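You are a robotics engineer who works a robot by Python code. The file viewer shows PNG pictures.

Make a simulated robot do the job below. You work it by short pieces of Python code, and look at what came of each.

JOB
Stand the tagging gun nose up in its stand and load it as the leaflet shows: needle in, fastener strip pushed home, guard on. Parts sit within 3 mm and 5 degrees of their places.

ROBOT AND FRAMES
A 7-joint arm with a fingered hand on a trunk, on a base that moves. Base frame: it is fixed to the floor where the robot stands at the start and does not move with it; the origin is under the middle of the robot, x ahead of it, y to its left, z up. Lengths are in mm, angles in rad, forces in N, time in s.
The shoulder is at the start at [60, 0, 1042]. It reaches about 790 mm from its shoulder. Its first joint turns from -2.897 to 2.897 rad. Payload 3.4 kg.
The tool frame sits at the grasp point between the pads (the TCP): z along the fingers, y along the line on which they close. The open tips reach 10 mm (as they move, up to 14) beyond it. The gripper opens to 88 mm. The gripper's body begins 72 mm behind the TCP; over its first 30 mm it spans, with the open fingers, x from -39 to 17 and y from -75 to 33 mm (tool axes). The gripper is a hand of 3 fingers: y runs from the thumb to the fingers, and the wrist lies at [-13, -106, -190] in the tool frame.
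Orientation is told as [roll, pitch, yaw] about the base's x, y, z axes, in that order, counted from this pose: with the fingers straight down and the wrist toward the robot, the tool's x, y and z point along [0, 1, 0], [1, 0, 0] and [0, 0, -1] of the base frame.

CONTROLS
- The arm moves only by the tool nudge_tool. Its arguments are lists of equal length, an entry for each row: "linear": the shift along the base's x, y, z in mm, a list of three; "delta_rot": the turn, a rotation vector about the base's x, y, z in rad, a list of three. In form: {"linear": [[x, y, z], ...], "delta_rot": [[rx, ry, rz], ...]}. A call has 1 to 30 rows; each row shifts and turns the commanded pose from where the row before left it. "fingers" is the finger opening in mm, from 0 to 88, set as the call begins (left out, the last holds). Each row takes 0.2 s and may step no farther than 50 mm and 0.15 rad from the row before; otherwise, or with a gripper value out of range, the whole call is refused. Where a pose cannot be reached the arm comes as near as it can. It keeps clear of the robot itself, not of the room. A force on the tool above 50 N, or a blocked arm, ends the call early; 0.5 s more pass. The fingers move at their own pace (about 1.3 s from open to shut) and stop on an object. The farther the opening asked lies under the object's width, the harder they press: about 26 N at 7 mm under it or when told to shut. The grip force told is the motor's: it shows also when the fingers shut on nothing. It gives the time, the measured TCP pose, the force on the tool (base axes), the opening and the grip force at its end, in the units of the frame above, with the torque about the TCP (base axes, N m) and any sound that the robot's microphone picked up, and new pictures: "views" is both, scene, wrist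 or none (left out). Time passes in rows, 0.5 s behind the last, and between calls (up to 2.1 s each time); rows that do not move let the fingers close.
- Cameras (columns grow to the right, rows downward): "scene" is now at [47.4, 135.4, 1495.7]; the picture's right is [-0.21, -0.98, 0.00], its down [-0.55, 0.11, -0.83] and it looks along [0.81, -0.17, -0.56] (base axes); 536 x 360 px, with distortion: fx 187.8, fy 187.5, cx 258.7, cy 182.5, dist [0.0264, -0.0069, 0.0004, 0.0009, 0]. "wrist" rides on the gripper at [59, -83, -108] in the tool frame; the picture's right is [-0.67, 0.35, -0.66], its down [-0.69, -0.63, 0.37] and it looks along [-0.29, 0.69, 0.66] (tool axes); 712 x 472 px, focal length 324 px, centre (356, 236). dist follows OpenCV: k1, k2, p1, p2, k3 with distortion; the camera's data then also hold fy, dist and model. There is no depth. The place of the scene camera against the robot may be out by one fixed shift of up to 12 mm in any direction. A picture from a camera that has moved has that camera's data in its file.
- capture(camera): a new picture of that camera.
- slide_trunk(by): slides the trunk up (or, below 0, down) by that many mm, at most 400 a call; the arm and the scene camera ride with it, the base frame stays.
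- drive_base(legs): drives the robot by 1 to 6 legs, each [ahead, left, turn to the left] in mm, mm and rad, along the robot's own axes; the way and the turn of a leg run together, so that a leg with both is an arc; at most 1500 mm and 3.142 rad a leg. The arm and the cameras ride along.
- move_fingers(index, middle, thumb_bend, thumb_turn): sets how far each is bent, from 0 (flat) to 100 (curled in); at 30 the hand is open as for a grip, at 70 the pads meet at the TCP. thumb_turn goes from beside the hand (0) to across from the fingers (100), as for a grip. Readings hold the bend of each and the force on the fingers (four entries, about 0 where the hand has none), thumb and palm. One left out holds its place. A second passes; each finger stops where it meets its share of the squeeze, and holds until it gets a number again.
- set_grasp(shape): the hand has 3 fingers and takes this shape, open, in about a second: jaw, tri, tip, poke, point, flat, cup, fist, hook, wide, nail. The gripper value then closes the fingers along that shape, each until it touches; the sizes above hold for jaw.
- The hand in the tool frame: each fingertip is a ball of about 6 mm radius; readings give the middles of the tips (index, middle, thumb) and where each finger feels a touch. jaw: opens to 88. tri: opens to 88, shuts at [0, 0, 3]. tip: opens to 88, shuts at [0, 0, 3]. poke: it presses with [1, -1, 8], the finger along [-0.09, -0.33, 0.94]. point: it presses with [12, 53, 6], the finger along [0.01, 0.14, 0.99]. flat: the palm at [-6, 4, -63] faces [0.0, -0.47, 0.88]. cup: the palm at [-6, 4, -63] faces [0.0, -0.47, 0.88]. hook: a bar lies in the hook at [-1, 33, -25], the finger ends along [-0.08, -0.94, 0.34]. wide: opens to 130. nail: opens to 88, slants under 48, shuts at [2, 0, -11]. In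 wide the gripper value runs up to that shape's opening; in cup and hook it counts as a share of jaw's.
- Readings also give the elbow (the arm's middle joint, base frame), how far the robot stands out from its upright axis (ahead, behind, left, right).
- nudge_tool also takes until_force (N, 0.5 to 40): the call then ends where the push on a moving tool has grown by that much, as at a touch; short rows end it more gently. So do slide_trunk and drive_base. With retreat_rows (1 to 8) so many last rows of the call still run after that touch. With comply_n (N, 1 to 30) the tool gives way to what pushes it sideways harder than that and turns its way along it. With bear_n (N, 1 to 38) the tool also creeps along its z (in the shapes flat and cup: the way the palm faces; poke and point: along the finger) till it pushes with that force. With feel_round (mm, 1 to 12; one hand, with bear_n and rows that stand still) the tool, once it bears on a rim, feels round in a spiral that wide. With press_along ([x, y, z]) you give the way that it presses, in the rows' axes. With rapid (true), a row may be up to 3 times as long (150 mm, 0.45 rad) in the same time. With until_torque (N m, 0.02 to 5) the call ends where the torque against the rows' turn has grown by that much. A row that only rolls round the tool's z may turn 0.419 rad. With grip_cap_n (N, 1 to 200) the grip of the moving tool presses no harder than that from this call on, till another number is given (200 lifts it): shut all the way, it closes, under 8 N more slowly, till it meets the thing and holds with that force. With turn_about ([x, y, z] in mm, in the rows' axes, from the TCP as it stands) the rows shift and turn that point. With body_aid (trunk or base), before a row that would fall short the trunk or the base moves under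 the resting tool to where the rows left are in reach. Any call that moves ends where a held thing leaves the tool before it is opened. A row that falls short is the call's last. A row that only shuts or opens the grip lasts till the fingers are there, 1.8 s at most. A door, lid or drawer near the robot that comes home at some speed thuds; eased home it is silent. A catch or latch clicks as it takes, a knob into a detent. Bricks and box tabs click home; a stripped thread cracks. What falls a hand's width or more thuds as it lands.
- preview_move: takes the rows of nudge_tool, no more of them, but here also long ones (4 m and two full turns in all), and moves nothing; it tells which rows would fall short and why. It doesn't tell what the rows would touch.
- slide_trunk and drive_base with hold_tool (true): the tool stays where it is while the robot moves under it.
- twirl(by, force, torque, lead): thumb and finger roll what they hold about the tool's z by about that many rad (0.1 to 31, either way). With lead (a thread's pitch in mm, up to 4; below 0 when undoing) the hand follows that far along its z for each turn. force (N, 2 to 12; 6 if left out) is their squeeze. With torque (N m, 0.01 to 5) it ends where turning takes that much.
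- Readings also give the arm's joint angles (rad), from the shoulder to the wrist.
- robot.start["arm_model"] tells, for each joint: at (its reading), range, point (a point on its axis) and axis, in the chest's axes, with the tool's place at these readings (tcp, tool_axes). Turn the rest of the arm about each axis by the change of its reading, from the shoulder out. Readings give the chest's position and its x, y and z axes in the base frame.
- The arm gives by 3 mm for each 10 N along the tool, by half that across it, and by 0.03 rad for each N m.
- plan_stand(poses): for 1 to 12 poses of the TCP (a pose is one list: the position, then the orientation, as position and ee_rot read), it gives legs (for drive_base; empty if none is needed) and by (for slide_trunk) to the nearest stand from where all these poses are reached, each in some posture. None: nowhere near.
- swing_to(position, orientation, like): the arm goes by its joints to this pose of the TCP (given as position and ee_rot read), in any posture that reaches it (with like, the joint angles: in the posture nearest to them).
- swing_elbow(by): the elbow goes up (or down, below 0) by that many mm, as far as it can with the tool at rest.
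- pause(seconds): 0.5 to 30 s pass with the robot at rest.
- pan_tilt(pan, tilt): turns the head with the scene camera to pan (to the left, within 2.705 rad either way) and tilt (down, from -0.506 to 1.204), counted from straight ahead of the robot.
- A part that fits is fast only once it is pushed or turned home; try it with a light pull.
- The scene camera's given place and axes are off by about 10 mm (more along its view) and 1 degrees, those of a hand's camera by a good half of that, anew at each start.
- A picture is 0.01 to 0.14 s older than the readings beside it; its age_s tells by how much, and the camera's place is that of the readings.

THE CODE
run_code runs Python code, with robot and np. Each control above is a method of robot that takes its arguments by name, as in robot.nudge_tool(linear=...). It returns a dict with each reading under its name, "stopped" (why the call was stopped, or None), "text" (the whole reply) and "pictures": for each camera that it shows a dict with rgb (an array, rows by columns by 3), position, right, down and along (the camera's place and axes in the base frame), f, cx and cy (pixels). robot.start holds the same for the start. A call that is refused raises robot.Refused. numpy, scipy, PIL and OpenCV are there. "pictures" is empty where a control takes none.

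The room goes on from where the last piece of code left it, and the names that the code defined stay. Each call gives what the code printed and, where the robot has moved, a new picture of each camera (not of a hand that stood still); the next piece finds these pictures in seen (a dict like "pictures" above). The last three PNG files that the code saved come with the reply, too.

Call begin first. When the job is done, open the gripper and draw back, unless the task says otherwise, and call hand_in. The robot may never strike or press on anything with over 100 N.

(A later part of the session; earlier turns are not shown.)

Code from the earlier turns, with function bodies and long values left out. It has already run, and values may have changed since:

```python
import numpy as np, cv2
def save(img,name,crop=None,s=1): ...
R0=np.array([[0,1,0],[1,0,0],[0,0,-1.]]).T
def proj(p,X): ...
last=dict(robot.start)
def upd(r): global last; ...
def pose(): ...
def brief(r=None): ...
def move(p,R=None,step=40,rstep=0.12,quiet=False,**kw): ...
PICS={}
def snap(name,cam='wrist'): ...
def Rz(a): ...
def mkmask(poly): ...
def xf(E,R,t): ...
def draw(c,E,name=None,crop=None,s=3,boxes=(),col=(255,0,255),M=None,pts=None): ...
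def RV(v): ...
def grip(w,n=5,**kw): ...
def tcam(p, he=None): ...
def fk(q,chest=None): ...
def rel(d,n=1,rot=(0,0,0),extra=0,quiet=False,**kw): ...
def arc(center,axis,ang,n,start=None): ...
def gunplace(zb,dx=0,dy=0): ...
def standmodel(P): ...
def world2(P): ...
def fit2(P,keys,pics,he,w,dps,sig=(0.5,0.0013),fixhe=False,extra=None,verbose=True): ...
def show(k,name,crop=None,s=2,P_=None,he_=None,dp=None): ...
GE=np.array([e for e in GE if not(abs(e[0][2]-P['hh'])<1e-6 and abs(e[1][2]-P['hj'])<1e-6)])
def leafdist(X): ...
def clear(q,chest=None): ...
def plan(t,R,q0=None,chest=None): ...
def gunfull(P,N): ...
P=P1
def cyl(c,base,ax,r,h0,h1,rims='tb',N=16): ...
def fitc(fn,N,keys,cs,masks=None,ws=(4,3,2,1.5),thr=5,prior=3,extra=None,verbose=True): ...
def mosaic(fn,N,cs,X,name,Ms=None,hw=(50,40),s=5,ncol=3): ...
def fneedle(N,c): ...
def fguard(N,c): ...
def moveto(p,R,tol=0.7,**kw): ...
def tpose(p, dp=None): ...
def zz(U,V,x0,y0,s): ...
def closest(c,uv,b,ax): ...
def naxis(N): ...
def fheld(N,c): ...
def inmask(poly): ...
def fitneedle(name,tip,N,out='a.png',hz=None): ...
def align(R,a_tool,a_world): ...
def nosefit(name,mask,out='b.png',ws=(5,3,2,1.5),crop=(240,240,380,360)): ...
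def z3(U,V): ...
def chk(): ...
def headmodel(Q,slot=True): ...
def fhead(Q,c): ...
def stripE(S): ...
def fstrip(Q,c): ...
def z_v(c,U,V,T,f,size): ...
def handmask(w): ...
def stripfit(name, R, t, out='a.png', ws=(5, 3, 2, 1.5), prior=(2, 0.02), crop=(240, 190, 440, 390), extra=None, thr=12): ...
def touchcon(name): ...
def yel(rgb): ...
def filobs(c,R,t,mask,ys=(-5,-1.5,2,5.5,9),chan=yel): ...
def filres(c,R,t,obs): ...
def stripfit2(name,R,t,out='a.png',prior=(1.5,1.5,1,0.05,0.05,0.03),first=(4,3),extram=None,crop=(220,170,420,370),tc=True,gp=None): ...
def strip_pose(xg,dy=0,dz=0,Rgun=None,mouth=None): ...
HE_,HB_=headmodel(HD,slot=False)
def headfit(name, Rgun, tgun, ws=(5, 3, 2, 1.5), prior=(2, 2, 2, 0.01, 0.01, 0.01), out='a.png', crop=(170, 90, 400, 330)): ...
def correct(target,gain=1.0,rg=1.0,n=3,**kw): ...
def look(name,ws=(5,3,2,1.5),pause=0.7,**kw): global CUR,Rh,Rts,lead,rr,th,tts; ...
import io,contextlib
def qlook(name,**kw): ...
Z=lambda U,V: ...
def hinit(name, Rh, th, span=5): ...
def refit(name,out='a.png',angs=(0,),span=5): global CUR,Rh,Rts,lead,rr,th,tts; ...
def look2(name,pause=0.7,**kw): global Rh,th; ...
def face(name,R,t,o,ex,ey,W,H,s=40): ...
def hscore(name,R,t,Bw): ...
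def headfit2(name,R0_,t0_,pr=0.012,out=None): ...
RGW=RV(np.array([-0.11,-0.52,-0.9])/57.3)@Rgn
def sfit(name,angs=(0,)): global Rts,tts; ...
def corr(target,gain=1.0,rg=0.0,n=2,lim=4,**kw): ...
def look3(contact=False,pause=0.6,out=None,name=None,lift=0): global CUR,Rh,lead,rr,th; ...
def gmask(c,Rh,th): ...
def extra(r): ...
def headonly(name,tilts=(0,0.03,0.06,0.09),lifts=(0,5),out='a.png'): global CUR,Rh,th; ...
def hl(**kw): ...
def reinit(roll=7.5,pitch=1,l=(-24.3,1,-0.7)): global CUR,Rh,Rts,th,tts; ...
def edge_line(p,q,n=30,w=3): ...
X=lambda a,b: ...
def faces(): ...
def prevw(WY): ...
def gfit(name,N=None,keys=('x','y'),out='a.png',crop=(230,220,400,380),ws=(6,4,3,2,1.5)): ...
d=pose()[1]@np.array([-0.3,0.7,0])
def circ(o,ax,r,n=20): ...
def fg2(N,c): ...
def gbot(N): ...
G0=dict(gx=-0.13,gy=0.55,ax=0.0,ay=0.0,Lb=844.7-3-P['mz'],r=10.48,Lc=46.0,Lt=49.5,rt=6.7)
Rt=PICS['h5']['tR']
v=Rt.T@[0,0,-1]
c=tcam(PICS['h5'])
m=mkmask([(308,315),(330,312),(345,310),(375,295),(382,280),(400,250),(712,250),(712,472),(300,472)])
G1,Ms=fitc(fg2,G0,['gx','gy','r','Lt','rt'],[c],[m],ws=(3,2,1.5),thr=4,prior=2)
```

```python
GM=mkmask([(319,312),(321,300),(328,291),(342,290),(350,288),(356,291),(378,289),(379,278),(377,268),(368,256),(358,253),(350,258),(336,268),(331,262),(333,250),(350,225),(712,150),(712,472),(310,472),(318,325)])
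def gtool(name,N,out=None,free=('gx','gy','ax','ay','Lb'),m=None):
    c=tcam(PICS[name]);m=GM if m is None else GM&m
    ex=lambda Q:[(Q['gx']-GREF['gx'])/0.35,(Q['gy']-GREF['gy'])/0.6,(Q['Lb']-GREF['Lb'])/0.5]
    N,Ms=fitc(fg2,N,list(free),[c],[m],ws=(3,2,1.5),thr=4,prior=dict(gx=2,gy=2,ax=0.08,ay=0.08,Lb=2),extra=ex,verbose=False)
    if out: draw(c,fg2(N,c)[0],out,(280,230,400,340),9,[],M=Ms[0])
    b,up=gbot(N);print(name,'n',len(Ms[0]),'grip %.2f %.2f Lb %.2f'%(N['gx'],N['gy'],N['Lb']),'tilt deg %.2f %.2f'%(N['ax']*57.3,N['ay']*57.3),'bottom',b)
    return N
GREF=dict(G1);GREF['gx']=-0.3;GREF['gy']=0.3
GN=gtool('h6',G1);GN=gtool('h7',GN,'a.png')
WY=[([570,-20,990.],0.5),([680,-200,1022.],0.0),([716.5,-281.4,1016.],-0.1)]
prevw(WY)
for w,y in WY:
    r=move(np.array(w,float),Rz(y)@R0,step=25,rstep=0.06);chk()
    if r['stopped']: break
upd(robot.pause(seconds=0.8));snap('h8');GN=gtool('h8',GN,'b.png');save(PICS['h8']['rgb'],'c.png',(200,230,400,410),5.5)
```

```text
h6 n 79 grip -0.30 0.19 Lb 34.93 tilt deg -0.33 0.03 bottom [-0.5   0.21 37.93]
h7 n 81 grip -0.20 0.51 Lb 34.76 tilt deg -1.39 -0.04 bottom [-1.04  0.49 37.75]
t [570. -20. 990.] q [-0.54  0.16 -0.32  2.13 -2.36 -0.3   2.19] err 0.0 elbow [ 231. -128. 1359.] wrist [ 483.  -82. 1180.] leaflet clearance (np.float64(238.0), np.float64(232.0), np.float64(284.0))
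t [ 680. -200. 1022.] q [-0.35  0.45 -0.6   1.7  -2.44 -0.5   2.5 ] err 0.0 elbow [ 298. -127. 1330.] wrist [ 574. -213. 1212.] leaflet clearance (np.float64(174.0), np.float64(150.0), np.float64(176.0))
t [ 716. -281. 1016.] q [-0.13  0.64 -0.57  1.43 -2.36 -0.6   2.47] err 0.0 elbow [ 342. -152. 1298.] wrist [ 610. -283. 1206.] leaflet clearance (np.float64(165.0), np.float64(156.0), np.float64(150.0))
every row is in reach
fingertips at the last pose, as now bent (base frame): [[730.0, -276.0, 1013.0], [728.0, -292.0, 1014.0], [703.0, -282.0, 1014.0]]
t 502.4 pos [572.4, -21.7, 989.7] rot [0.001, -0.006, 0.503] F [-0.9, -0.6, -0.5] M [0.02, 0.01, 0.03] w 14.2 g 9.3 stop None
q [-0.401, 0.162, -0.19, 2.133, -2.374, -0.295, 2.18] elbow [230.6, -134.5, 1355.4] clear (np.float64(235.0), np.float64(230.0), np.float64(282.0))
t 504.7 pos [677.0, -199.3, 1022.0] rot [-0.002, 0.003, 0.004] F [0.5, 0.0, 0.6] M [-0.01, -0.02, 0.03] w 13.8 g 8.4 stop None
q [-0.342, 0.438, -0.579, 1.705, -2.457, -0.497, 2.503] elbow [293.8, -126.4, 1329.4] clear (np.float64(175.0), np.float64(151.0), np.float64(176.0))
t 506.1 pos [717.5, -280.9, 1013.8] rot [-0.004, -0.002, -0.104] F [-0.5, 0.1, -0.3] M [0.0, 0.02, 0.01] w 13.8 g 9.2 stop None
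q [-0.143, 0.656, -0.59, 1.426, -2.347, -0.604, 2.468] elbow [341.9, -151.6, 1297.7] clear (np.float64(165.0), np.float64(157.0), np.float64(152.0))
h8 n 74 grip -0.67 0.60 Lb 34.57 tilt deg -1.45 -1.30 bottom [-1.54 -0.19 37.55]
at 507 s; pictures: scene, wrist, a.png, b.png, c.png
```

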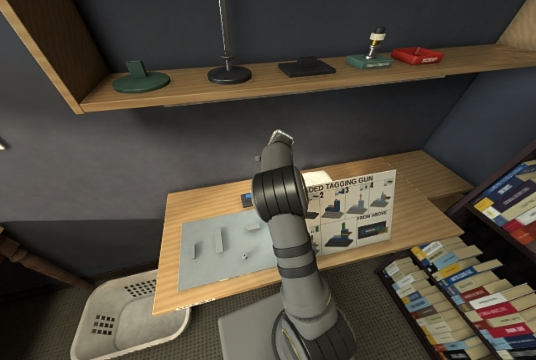

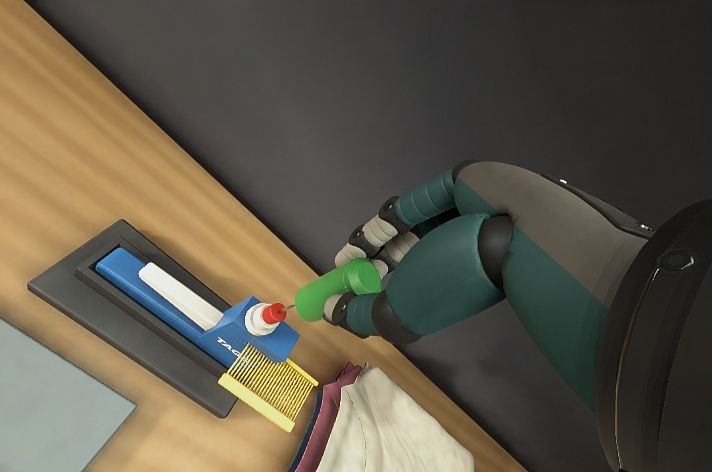

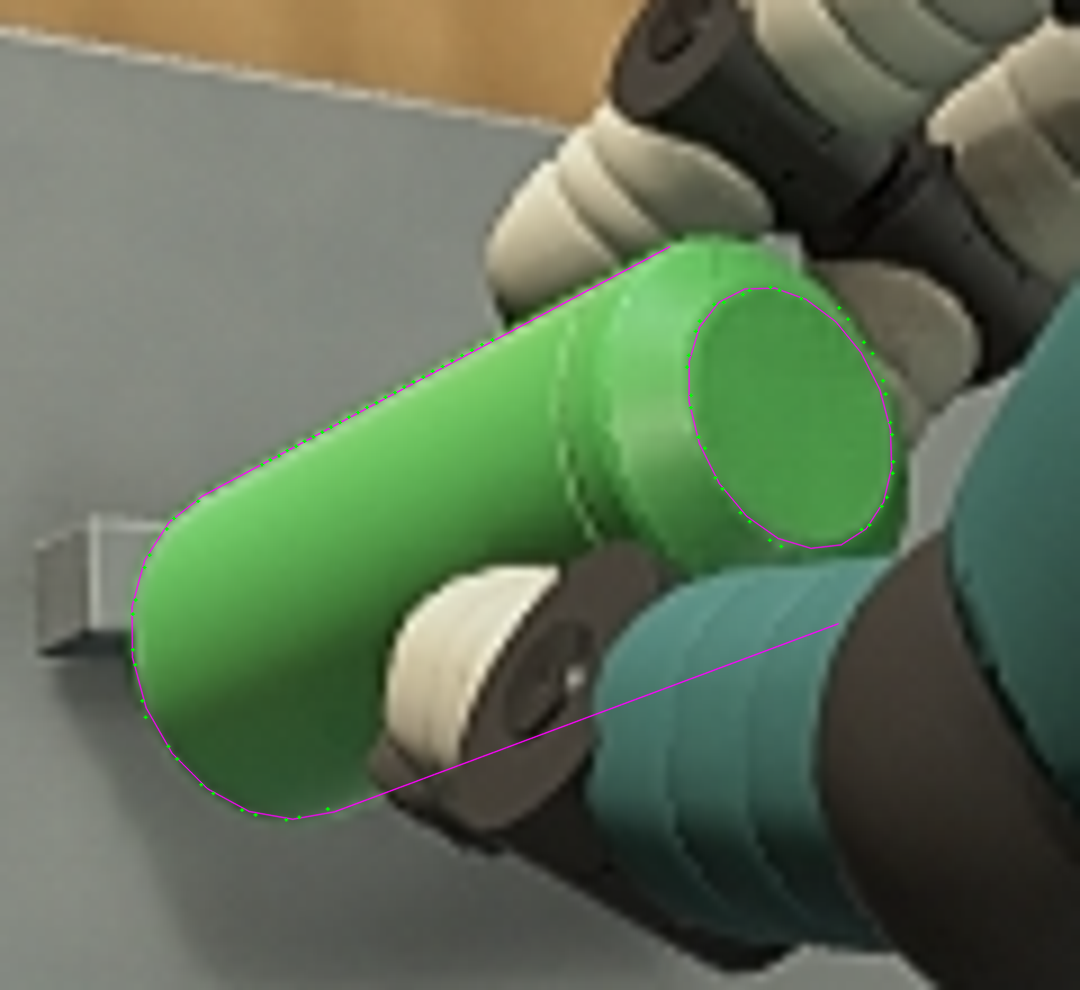

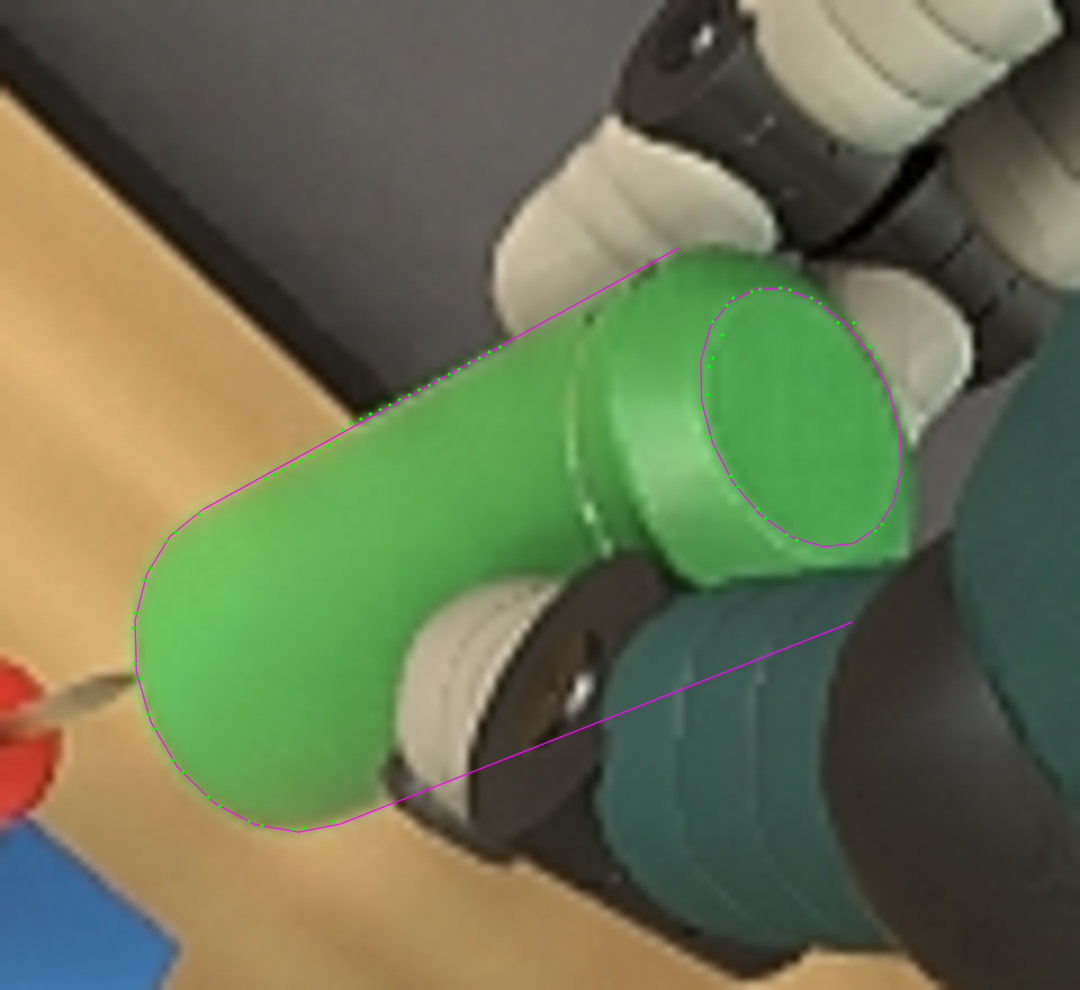

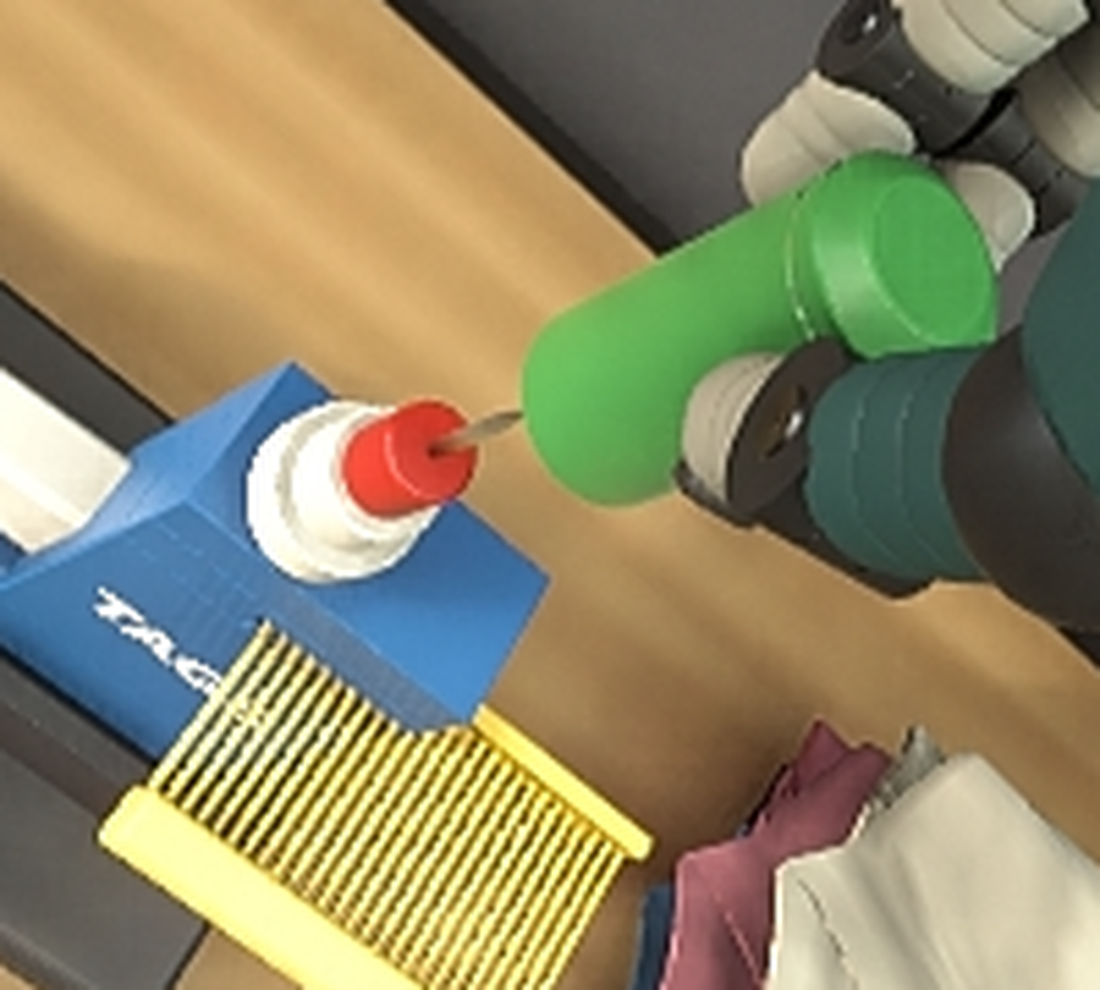

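```python
def tcpm(p):
    return (tpose(p)[0]+p['tp'])/2
for n,l in (('z28',[46.68,18.59,2.74]),('z29',[46.6,18.54,1.38]),('z30',[46.64,18.4,-0.05])):
    p=PICS[n];print(n,tcpm(p)+p['tR']@(np.array(l)+[-2,-0.5,-0.6+4.6]))
NP=dict(r1=P['r1'],r2=P['r2'],h1=P['h1'],h2=P['h2'],rh=6.3,hh=11.0,nx=P['nx'],ny=P['ny'],X=0.,Y=0.,Z=0.)
def fnose(N,c):
    R=N['R'];top=np.array([N['X'],N['Y'],N['Z']]);up=R[:,2];b=top-up*N['h2'];t=b-R@[N['nx'],N['ny'],102]
    E=[cyl(c,b,up,N['r1'],0,N['h1'],'b',N=20),cyl(c,b,up,N['r1'],0,N['h1'],'T',N=20)[2:]]
    if N['hub']: E+=[cyl(c,top,up,N['rh'],0,N['hh'],'tb',N=16)]
    E+=[xf(HE_[[0,1,2,3,4,6]],R,t)]
    return np.concatenate(E),[(R,t,lo,hi) for lo,hi in HB_[:2]]+[(R,t,np.array(lo)+[1.2,1.2,0],np.array(hi)-[1.2,1.2,1]) for lo,hi in HB_[3:]]
NOSE=np.array([717.7,-281.0,932.2])
def nfit(name,out=None,keys=('X','Y','Z'),zs=0.5,hub=True,G=None,crop=(230,260,350,380),ws=(5,3,2,1.5)):
    p=PICS[name];c=tcam(p);a=tcpm(p);R1=p['tR'];N=dict(NP);N['R']=R1.T@RGW;N['hub']=hub
    t0=R1.T@(NOSE-a);N['X'],N['Y'],N['Z']=t0
    m=handmask(p['read']['fingertips']).copy()
    if G is not None:
        b,up=gbot(G);X=np.concatenate([circ(b,up,11.5).reshape(-1,3),circ(b+48*up,up,11.5).reshape(-1,3)]);cv2.fillConvexPoly(m,cv2.convexHull(proj(c,X).astype(np.int32)),0)
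    ex=lambda Q:[((a+R1@[Q['X'],Q['Y'],Q['Z']])[2]-NOSE[2])/zs]
    N,Ms=fitc(fnose,N,list(keys),[c],[m],ws=ws,thr=6,prior=3,extra=ex,verbose=len(keys)>3)
    if out: draw(c,fnose(N,c)[0],out,crop,9,fnose(N,c)[1],M=Ms[0])
    t=np.array([N['X'],N['Y'],N['Z']]);print(name,'n',len(Ms[0]),'nose top in tool',t,'world',a+R1@t)
    return N,t
N,t=nfit('h8','a.png',G=GN,zs=0.1)
N,t=nfit('h8',None,G=GN,zs=5)
N,t=nfit('h1','b.png',zs=0.1,keys=('X','Y','Z','rh','hh','r1','h1'))
N,t=nfit('z99','c.png',zs=0.1,crop=(220,110,350,240))
```

```text
z28 [ 712.12 -312.01  914.03]
z29 [ 712.17 -311.46  915.3 ]
z30 [ 711.93 -311.79  915.4 ]
h8 n 169 nose top in tool [ 1.09  0.21 81.32] world [ 717.77 -280.13  932.19]
h8 n 167 nose top in tool [ 0.71  0.83 82.66] world [ 718.35 -280.58  930.86]
n 162 mad 0.17 {'X': (0.592, 0.088), 'Y': (-1.279, 0.1), 'Z': (71.712, 0.1), 'rh': (5.785, 0.102), 'hh': (10.248, 0.428), 'r1': (10.478, 0.12), 'h1': (7.993, 0.447)}
h1 n 162 nose top in tool [ 0.59 -1.28 71.71] world [ 718.12 -279.86  932.19]
z99 n 195 nose top in tool [ 55.2   20.8  -12.14] world [ 717.97 -280.85  932.17]
at 507 s; pictures: a.png, b.png, c.png
```

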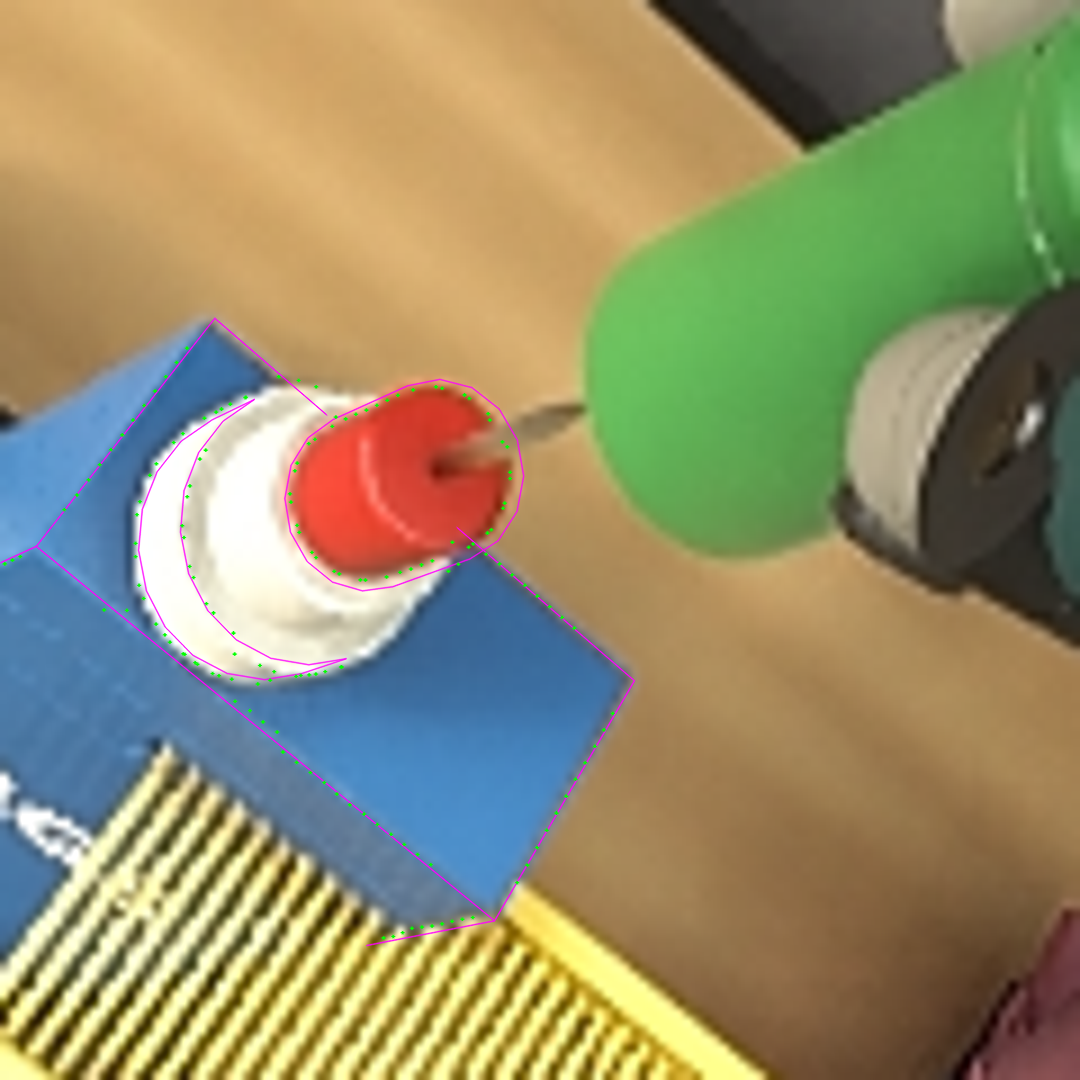

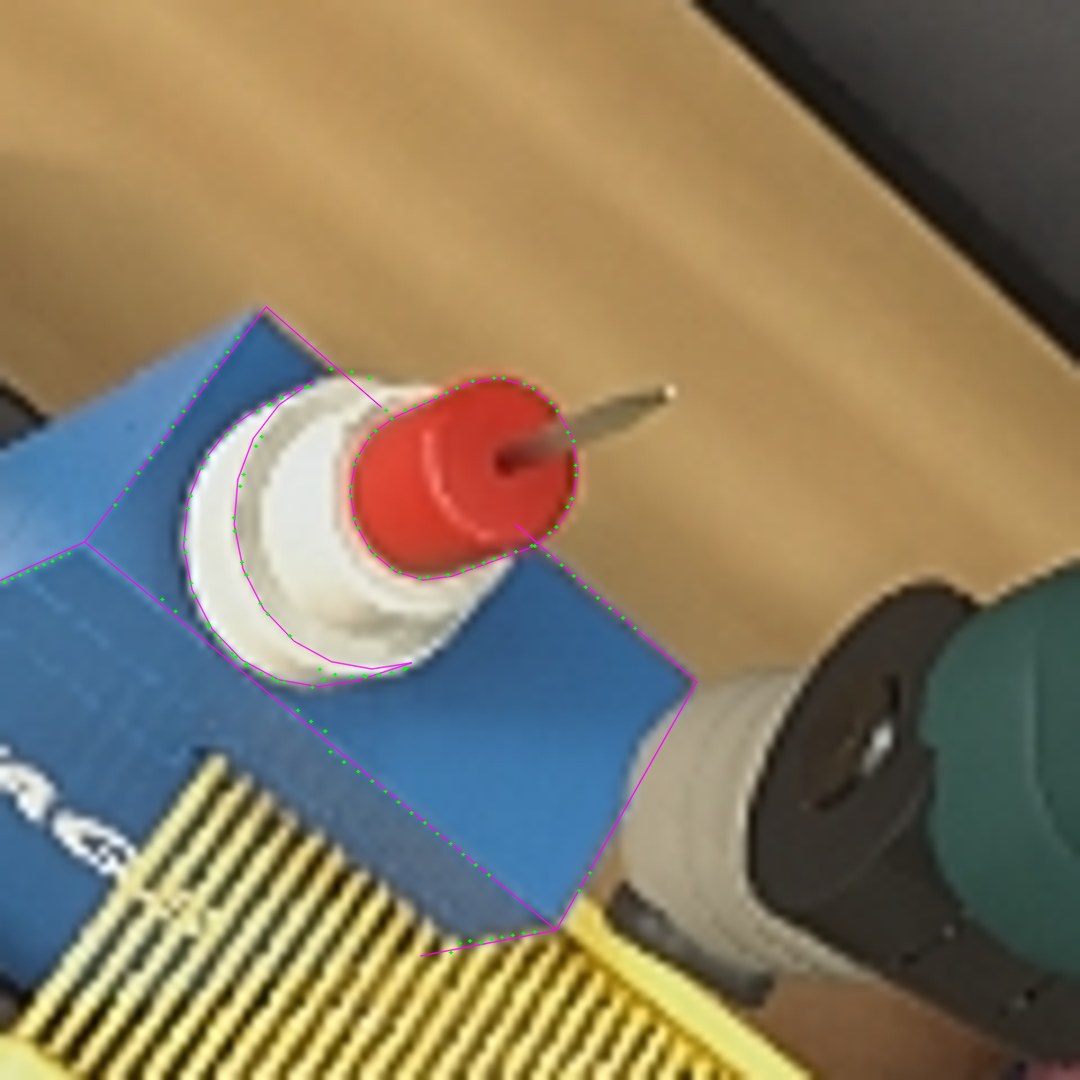

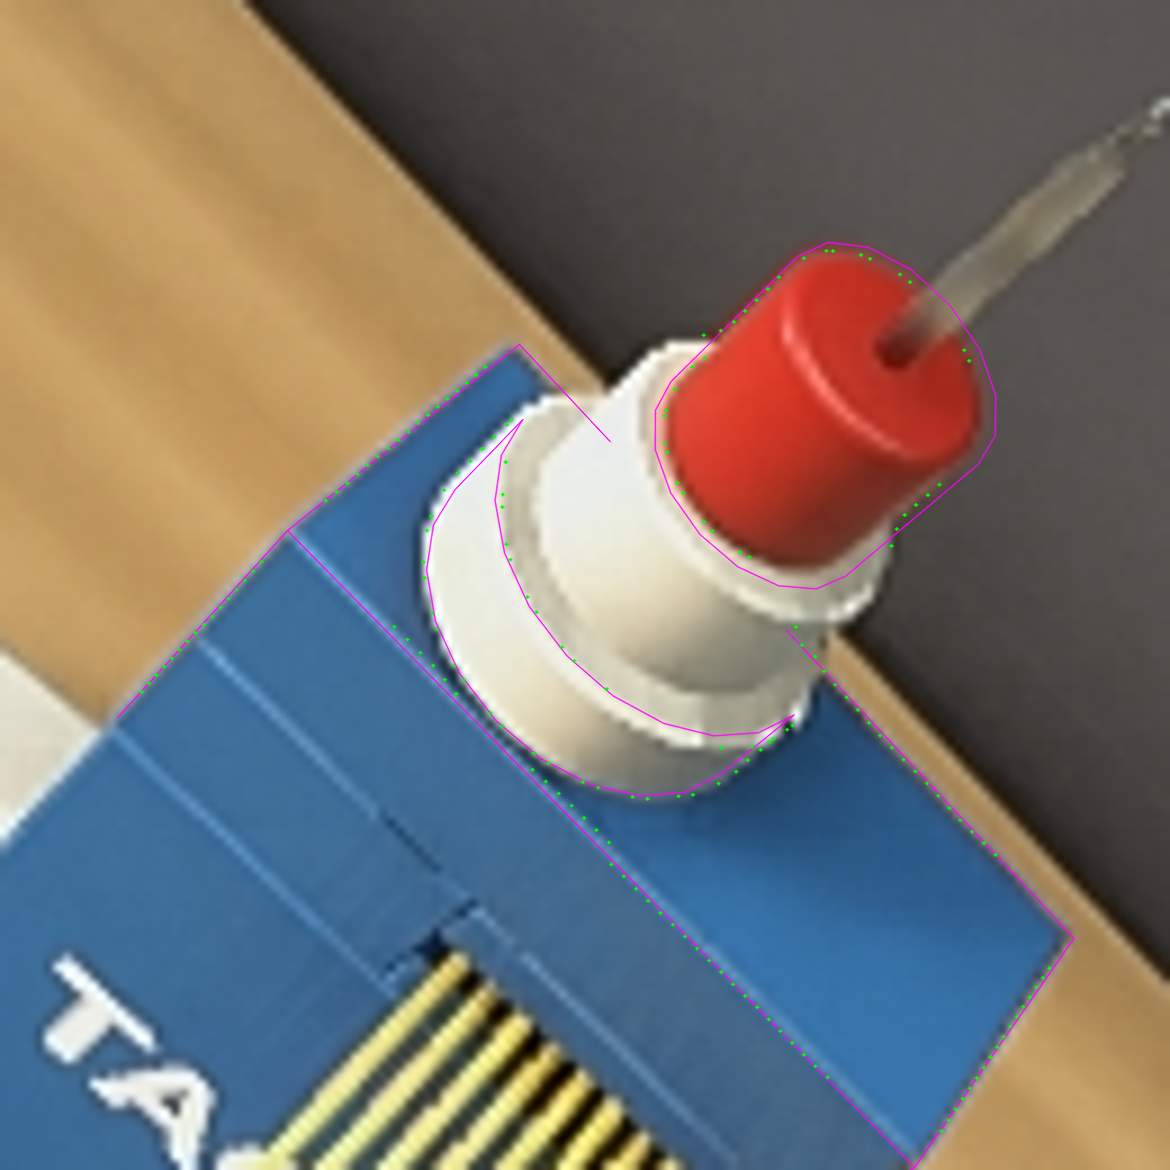

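```python
NP.update(rh=5.79,hh=10.25,r1=10.45,h1=7.8);NOSE=np.array([718.3,-280.4,931.2])
RGW0=RGW.copy();RGW=RV(np.radians([0.05,0.15,0.7]))@RGW
UP=np.array([-0.003,0.001,1.0]);UP/=np.linalg.norm(UP)
NH=[8]
def glook(hub=True,out='a.png',pause=0.6,zs=0.5):
    global GN,GE,GA,GC
    NH[0]+=1;name='h%d'%NH[0];upd(robot.pause(seconds=pause));p=snap(name);GC=name
    with contextlib.redirect_stdout(io.StringIO()):
        GN=gtool(name,GN);N,t=nfit(name,None,G=GN,hub=hub,zs=zs)
    b,up=gbot(GN);R1=p['tR'];e=R1@(t-b);h=-e@UP;GE=e+h*UP;GA=R1@up
    print(name,'bottom_t',b,'Lb %.2f'%GN['Lb'],'nose_t',t,'| offset xy',GE[:2],'height %.2f'%h,'tilt',(GA-UP)[:2]*57.3,'F',last['mean force'],'tcp',tcpm(p))
    if out:
        c=tcam(p);draw(c,np.concatenate([fnose(N,c)[0],fg2(GN,c)[0]]),out,(255,240,395,370),8,[])
    return h
def gmove(dz,gain=1.0,rg=1.0,n=4,off=(0,0),**kw):
    R1=PICS[GC]['tR'];b,up=gbot(GN);rv=np.cross(GA,UP)*rg;pl=R1@b
    d=(GE+[off[0],off[1],0])*gain+UP*dz-(RV(rv)@pl-pl)
    assert np.abs(d[:2]).max()<6
    return rel(d,n=n,rot=rv,quiet=True,**kw)
h=glook(out=None)
gmove(-4,n=4);h=glook(out=None)
gmove(15-h,rg=0.5,n=10,until_force=1.5);print(last['stopped']);h=glook(hub=False)
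```

```text
h9 bottom_t [-1.55 -0.19 37.55] Lb 34.57 nose_t [ 0.92  0.7  82.27] | offset xy [1.15 2.12] height 44.73 tilt [1.42 1.65] F [0.11, -0.14, -0.11] tcp [ 717.18 -280.62 1013.57]
h10 bottom_t [-1.49 -0.25 37.54] Lb 34.56 nose_t [-3.45 -0.62 80.14] | offset xy [ 0.3  -0.56] height 42.65 tilt [ 0.38 -0.63] F [-0.38, 0.41, -0.03] tcp [ 717.81 -279.72 1011.66]
None
h11 bottom_t [-1.65 -0.57 37.5 ] Lb 34.53 nose_t [-2.04 -0.59 52.03] | offset xy [0.34 0.03] height 14.52 tilt [ 0.37 -0.29] F [-0.2, 0.43, -0.21] tcp [ 718.57 -280.35  983.52]
at 512 s; pictures: scene, wrist, a.png
```

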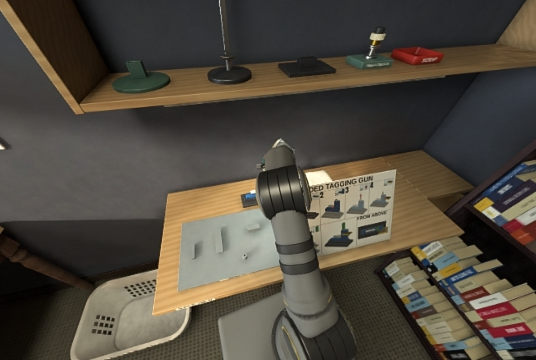

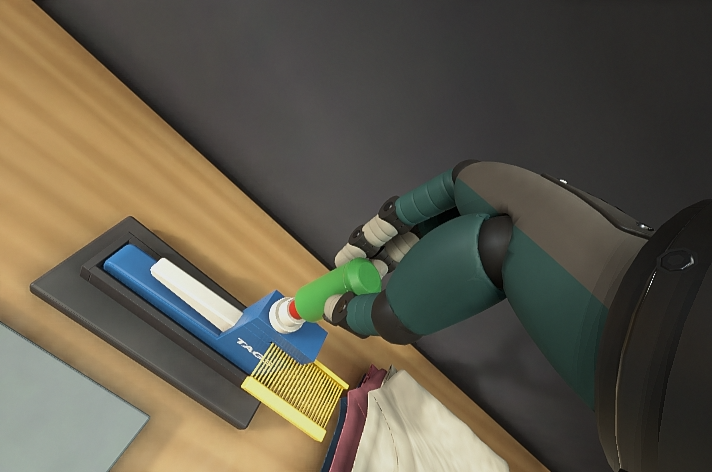

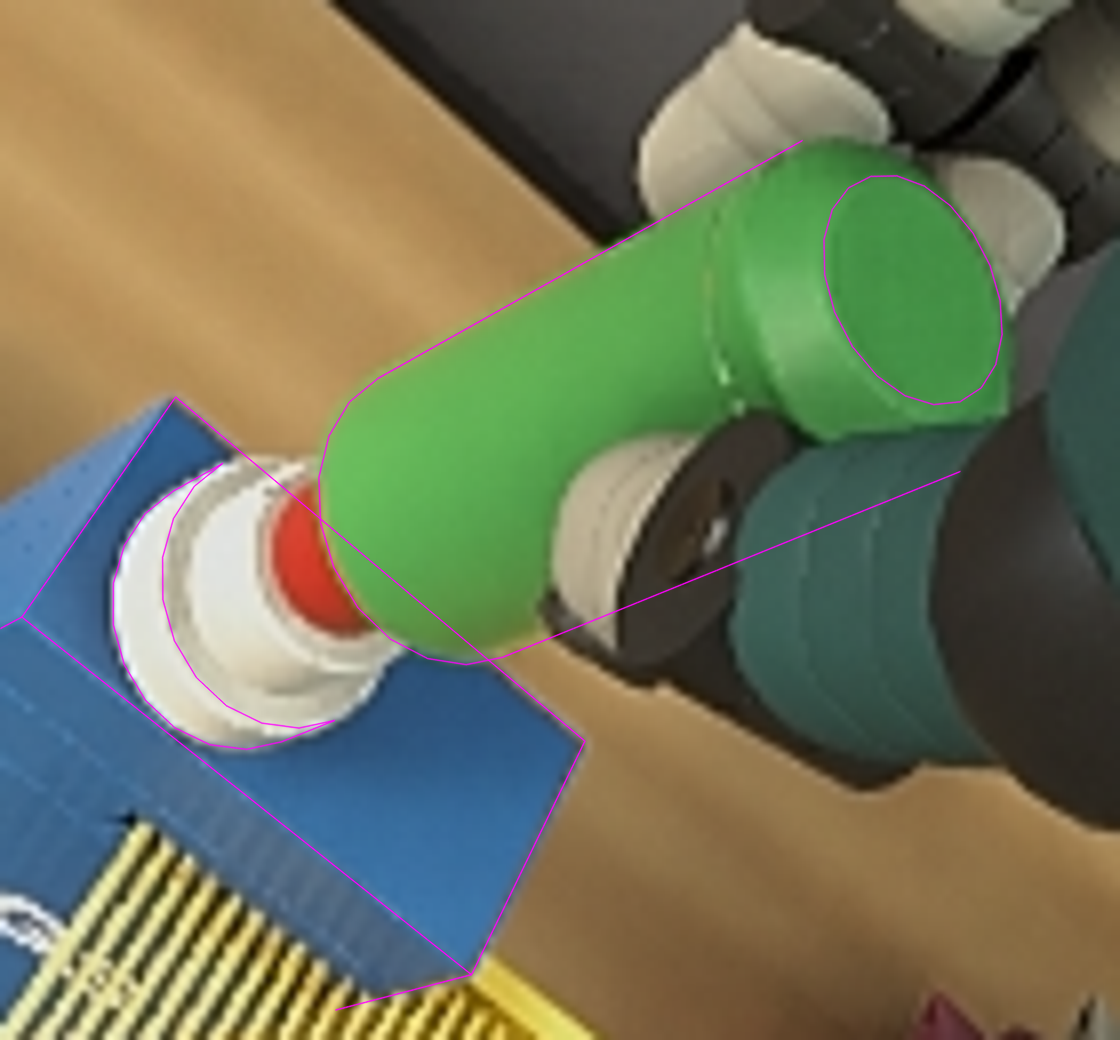

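```python
gmove(2.5-h,rg=0,n=10,until_force=1.5);print(last['stopped']);h=glook(hub=False,out='a.png')
if np.abs(GE[:2]).max()>0.4:
    gmove(-0.5,rg=0,gain=0.8,n=2);h=glook(hub=False,out='a.png')
gmove(-2.5-h,rg=0,gain=0.5,n=8,until_force=1.5);print(last['stopped']);h=glook(hub=False,out='b.png')
```

```text
None
h12 bottom_t [-1.71 -0.41 37.48] Lb 34.51 nose_t [-1.04 -0.02 40.33] | offset xy [0.54 0.7 ] height 2.82 tilt [ 0.19 -0.3 ] F [0.16, -0.44, 0.1] tcp [ 718.07 -280.97  971.89]
h13 bottom_t [-1.71 -0.44 37.5 ] Lb 34.52 nose_t [-1.38  0.05 39.9 ] | offset xy [0.59 0.34] height 2.38 tilt [ 0.23 -0.31] F [0.14, 0.09, -0.11] tcp [ 718.07 -280.57  971.49]
None
h14 bottom_t [-1.92 -0.32 37.43] Lb 34.47 nose_t [-1.92  0.02 36.55] | offset xy [ 0.31 -0.06] height -0.89 tilt [0.19 0.01] F [0.24, 0.08, 1.06] tcp [ 718.46 -280.17  968.37]
at 519 s; pictures: scene, wrist, a.png, b.png
```

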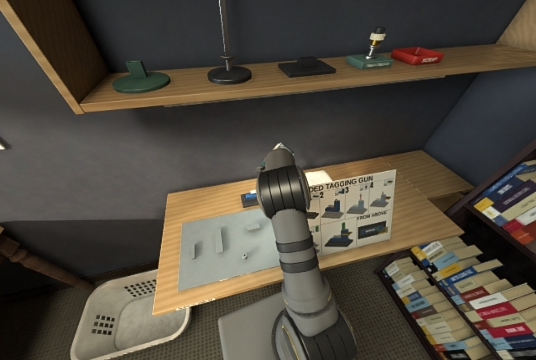

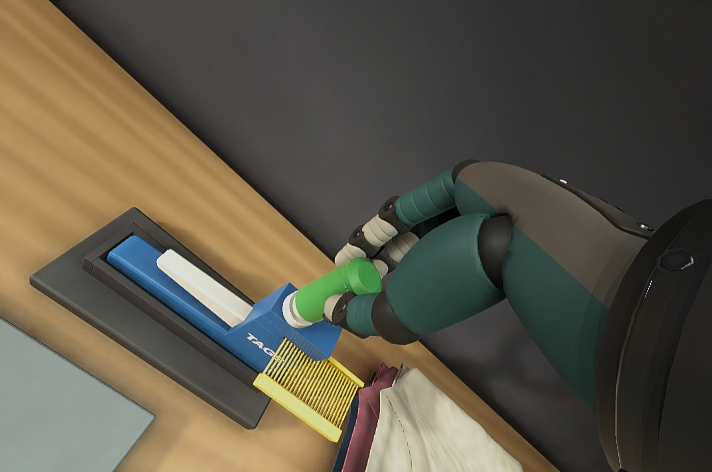

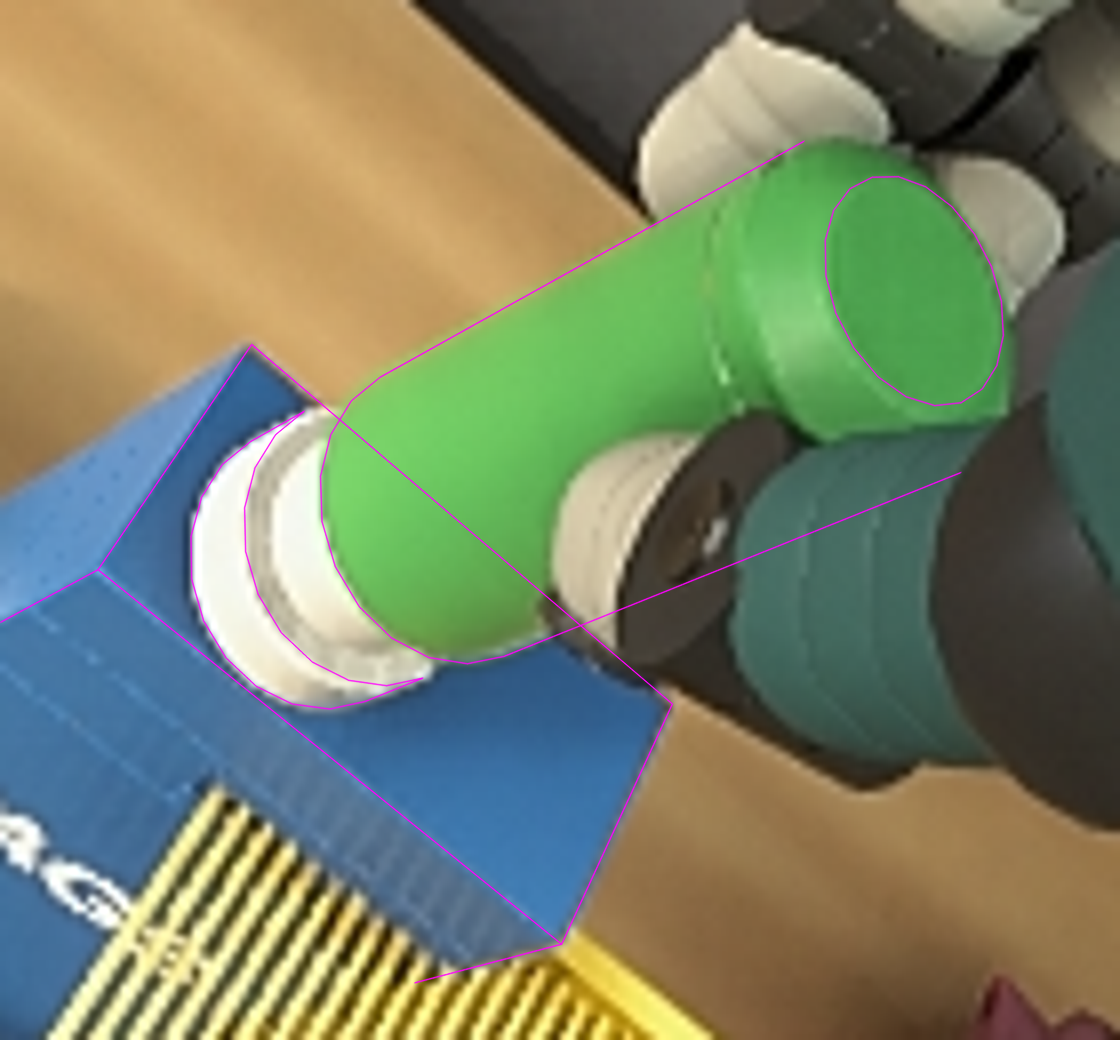

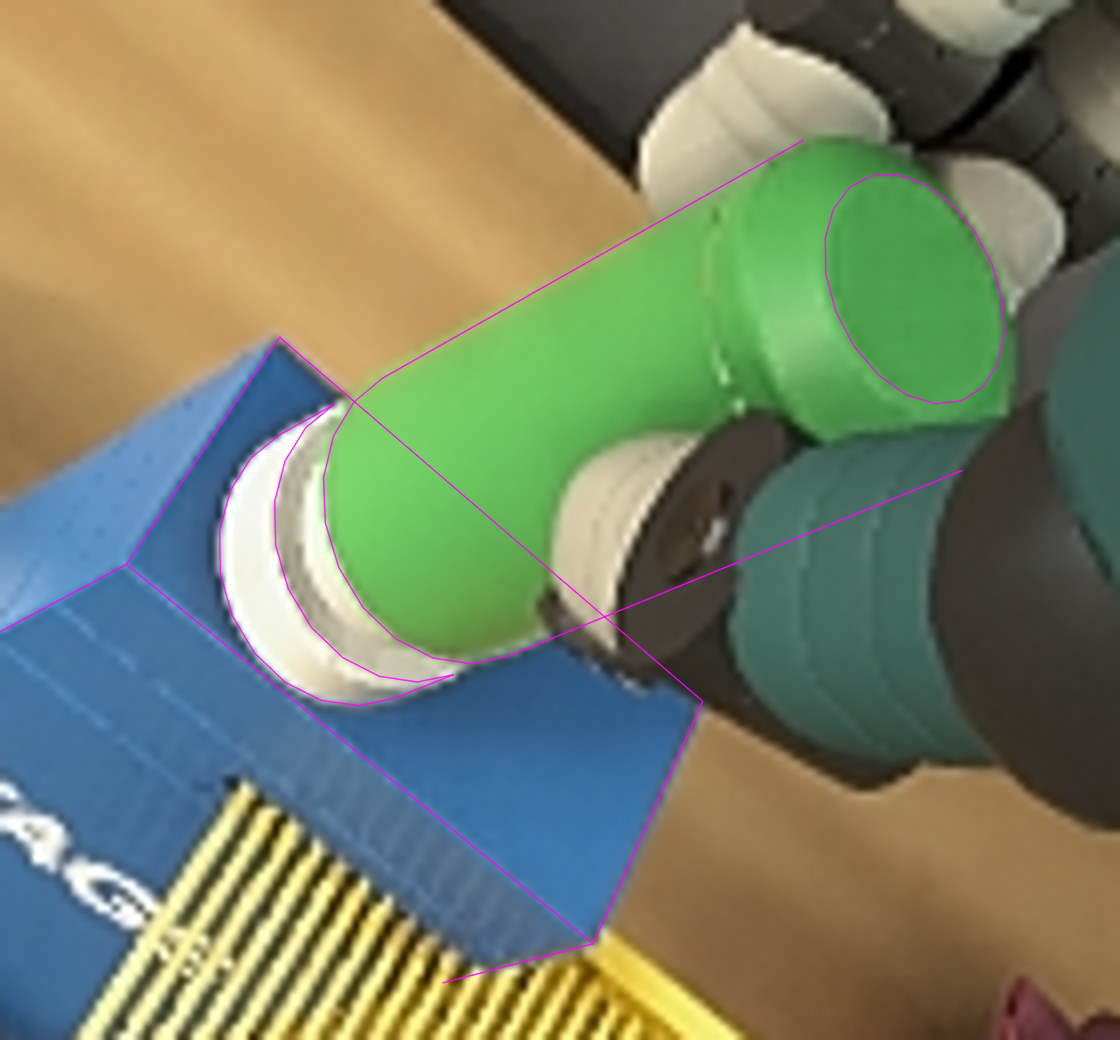

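```python
NOSE=NOSE+[0.4,-0.4,-0.89]
h=glook(hub=False,out=None,zs=0.2)
rel(UP*2.5,n=3,quiet=True);h=glook(hub=False,out=None,zs=0.2)
gmove(0,rg=0,gain=1.0,n=2);h=glook(hub=False,out=None,zs=0.2)
if np.abs(GE[:2]).max()>0.35:
    gmove(0,rg=0,gain=0.8,n=2);h=glook(hub=False,out=None,zs=0.2)
gmove(-2.5-h,rg=0,gain=0.5,n=8,until_force=1.5);print(last['stopped']);h=glook(hub=False,out='b.png',zs=0.2)
```

```text
h15 bottom_t [-1.89 -0.31 37.43] Lb 34.46 nose_t [-2.34  0.64 37.85] | offset xy [ 0.91 -0.53] height 0.41 tilt [ 0.19 -0.01] F [0.01, 0.03, 0.67] tcp [ 718.45 -280.17  968.32]
h16 bottom_t [-1.73 -0.37 37.49] Lb 34.52 nose_t [-2.64 -0.11 39.12] | offset xy [ 0.21 -0.89] height 1.65 tilt [ 0.12 -0.3 ] F [0.05, 0.01, -0.17] tcp [ 718.72 -280.01  969.6 ]
h17 bottom_t [-1.67 -0.38 37.5 ] Lb 34.53 nose_t [-2.1   0.27 39.03] | offset xy [ 0.65 -0.45] height 1.53 tilt [ 0.14 -0.38] F [-0.13, 0.1, 0.04] tcp [ 718.37 -280.01  969.5 ]
h18 bottom_t [-1.69 -0.39 37.5 ] Lb 34.53 nose_t [-1.09 -0.62 38.36] | offset xy [-0.14  0.65] height 0.85 tilt [ 0.15 -0.35] F [-0.16, -0.3, 0.05] tcp [ 718.96 -281.24  968.81]
None
h19 bottom_t [-1.65 -0.38 37.49] Lb 34.52 nose_t [-0.94 -1.37 35.31] | offset xy [-0.97  0.74] height -2.18 tilt [ 0.13 -0.35] F [-0.07, 0.24, -0.35] tcp [ 719.23 -280.96  965.78]
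at 526 s; pictures: scene, wrist, b.png
```

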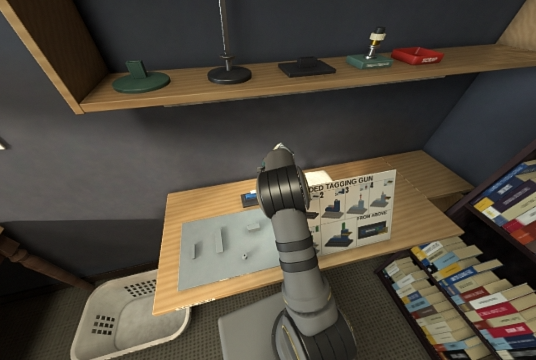

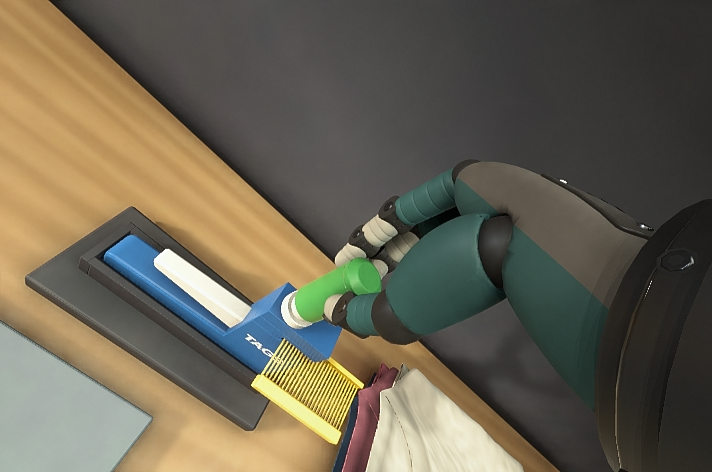

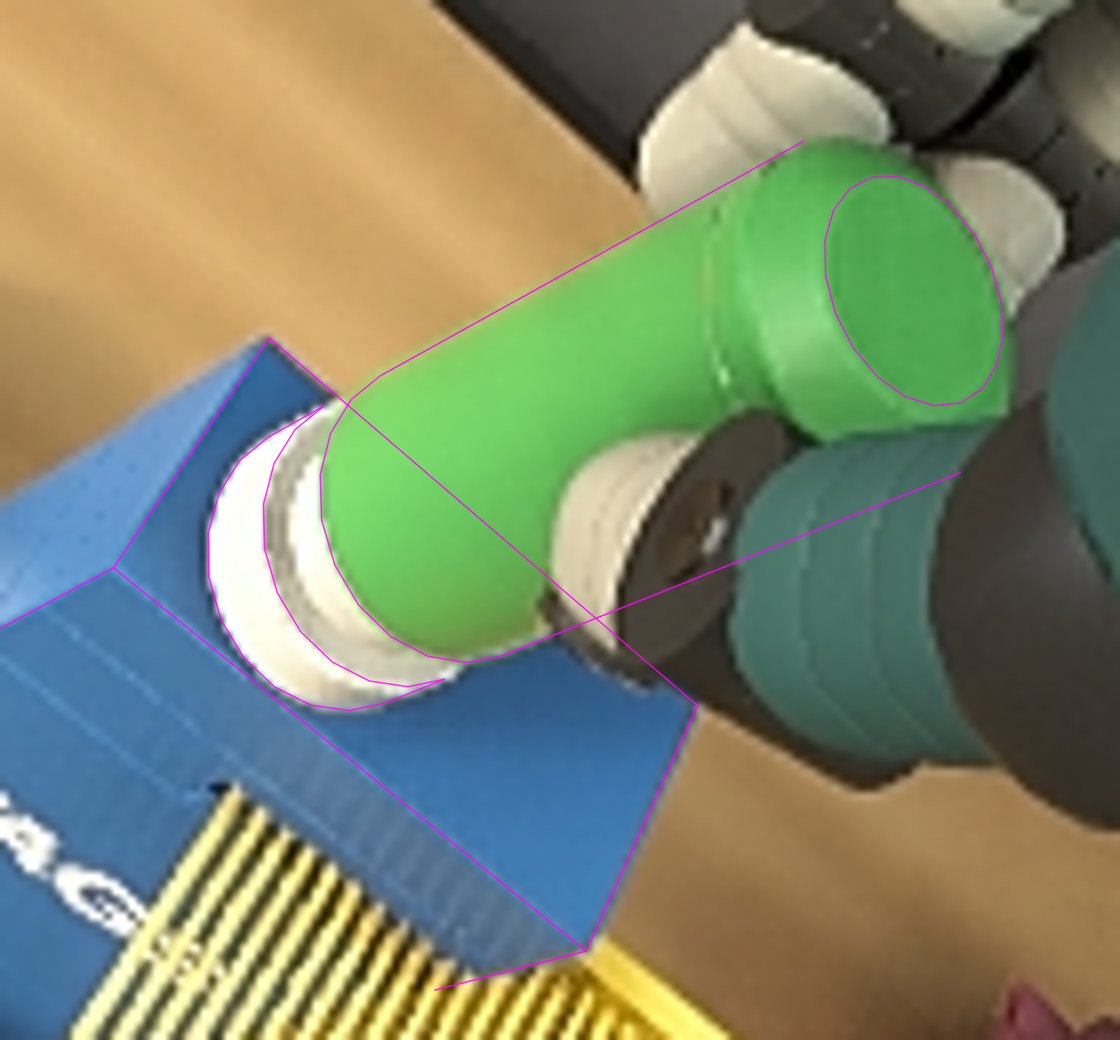

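```python
r=rel(UP*-4,n=6,until_force=2);print(extra(r));h=glook(hub=False,out='a.png',zs=0.2)
if last['mean force'][2]<1:
    r=rel(UP*-6,n=10,until_force=2.5);print(extra(r));h=glook(hub=False,out='b.png',zs=0.2)
```

```text
t 527.5 pos [720.0, -281.0, 961.7] rot [0.031, -0.028, -0.105] F [0.5, 0.3, -0.4] M [-0.02, -0.02, -0.02] w 13.9 g 9.4 stop None
{}
h20 bottom_t [-1.1  -1.72 37.58] Lb 34.64 nose_t [-1.24 -0.75 30.9 ] | offset xy [ 0.77 -0.43] height -6.69 tilt [ 1.72 -1.21] F [0.17, -0.16, -0.38] tcp [ 719.97 -281.08  961.36]
t 530.4 pos [721.1, -280.3, 958.7] rot [0.031, -0.028, -0.105] F [0.4, -1.0, 0.8] M [0.04, 0.0, 0.02] w 13.9 g 8.3 stop stopped in row 9: the force on the tool changed by as much as was asked; the commanded pose now lies on the row's line, as far along as the tool got
{'stopped in row 9': "the force on the tool changed by as much as was asked; the commanded pose now lies on the row's line, as far along as the tool got"}
h21 bottom_t [-2.13 -0.34 37.22] Lb 34.25 nose_t [-1.65 -0.68 28.27] | offset xy [-0.54  0.25] height -8.95 tilt [-0.1  -0.29] F [0.14, -0.23, 0.9] tcp [ 719.75 -280.13  958.75]
at 531 s; pictures: scene, wrist, a.png, b.png
```

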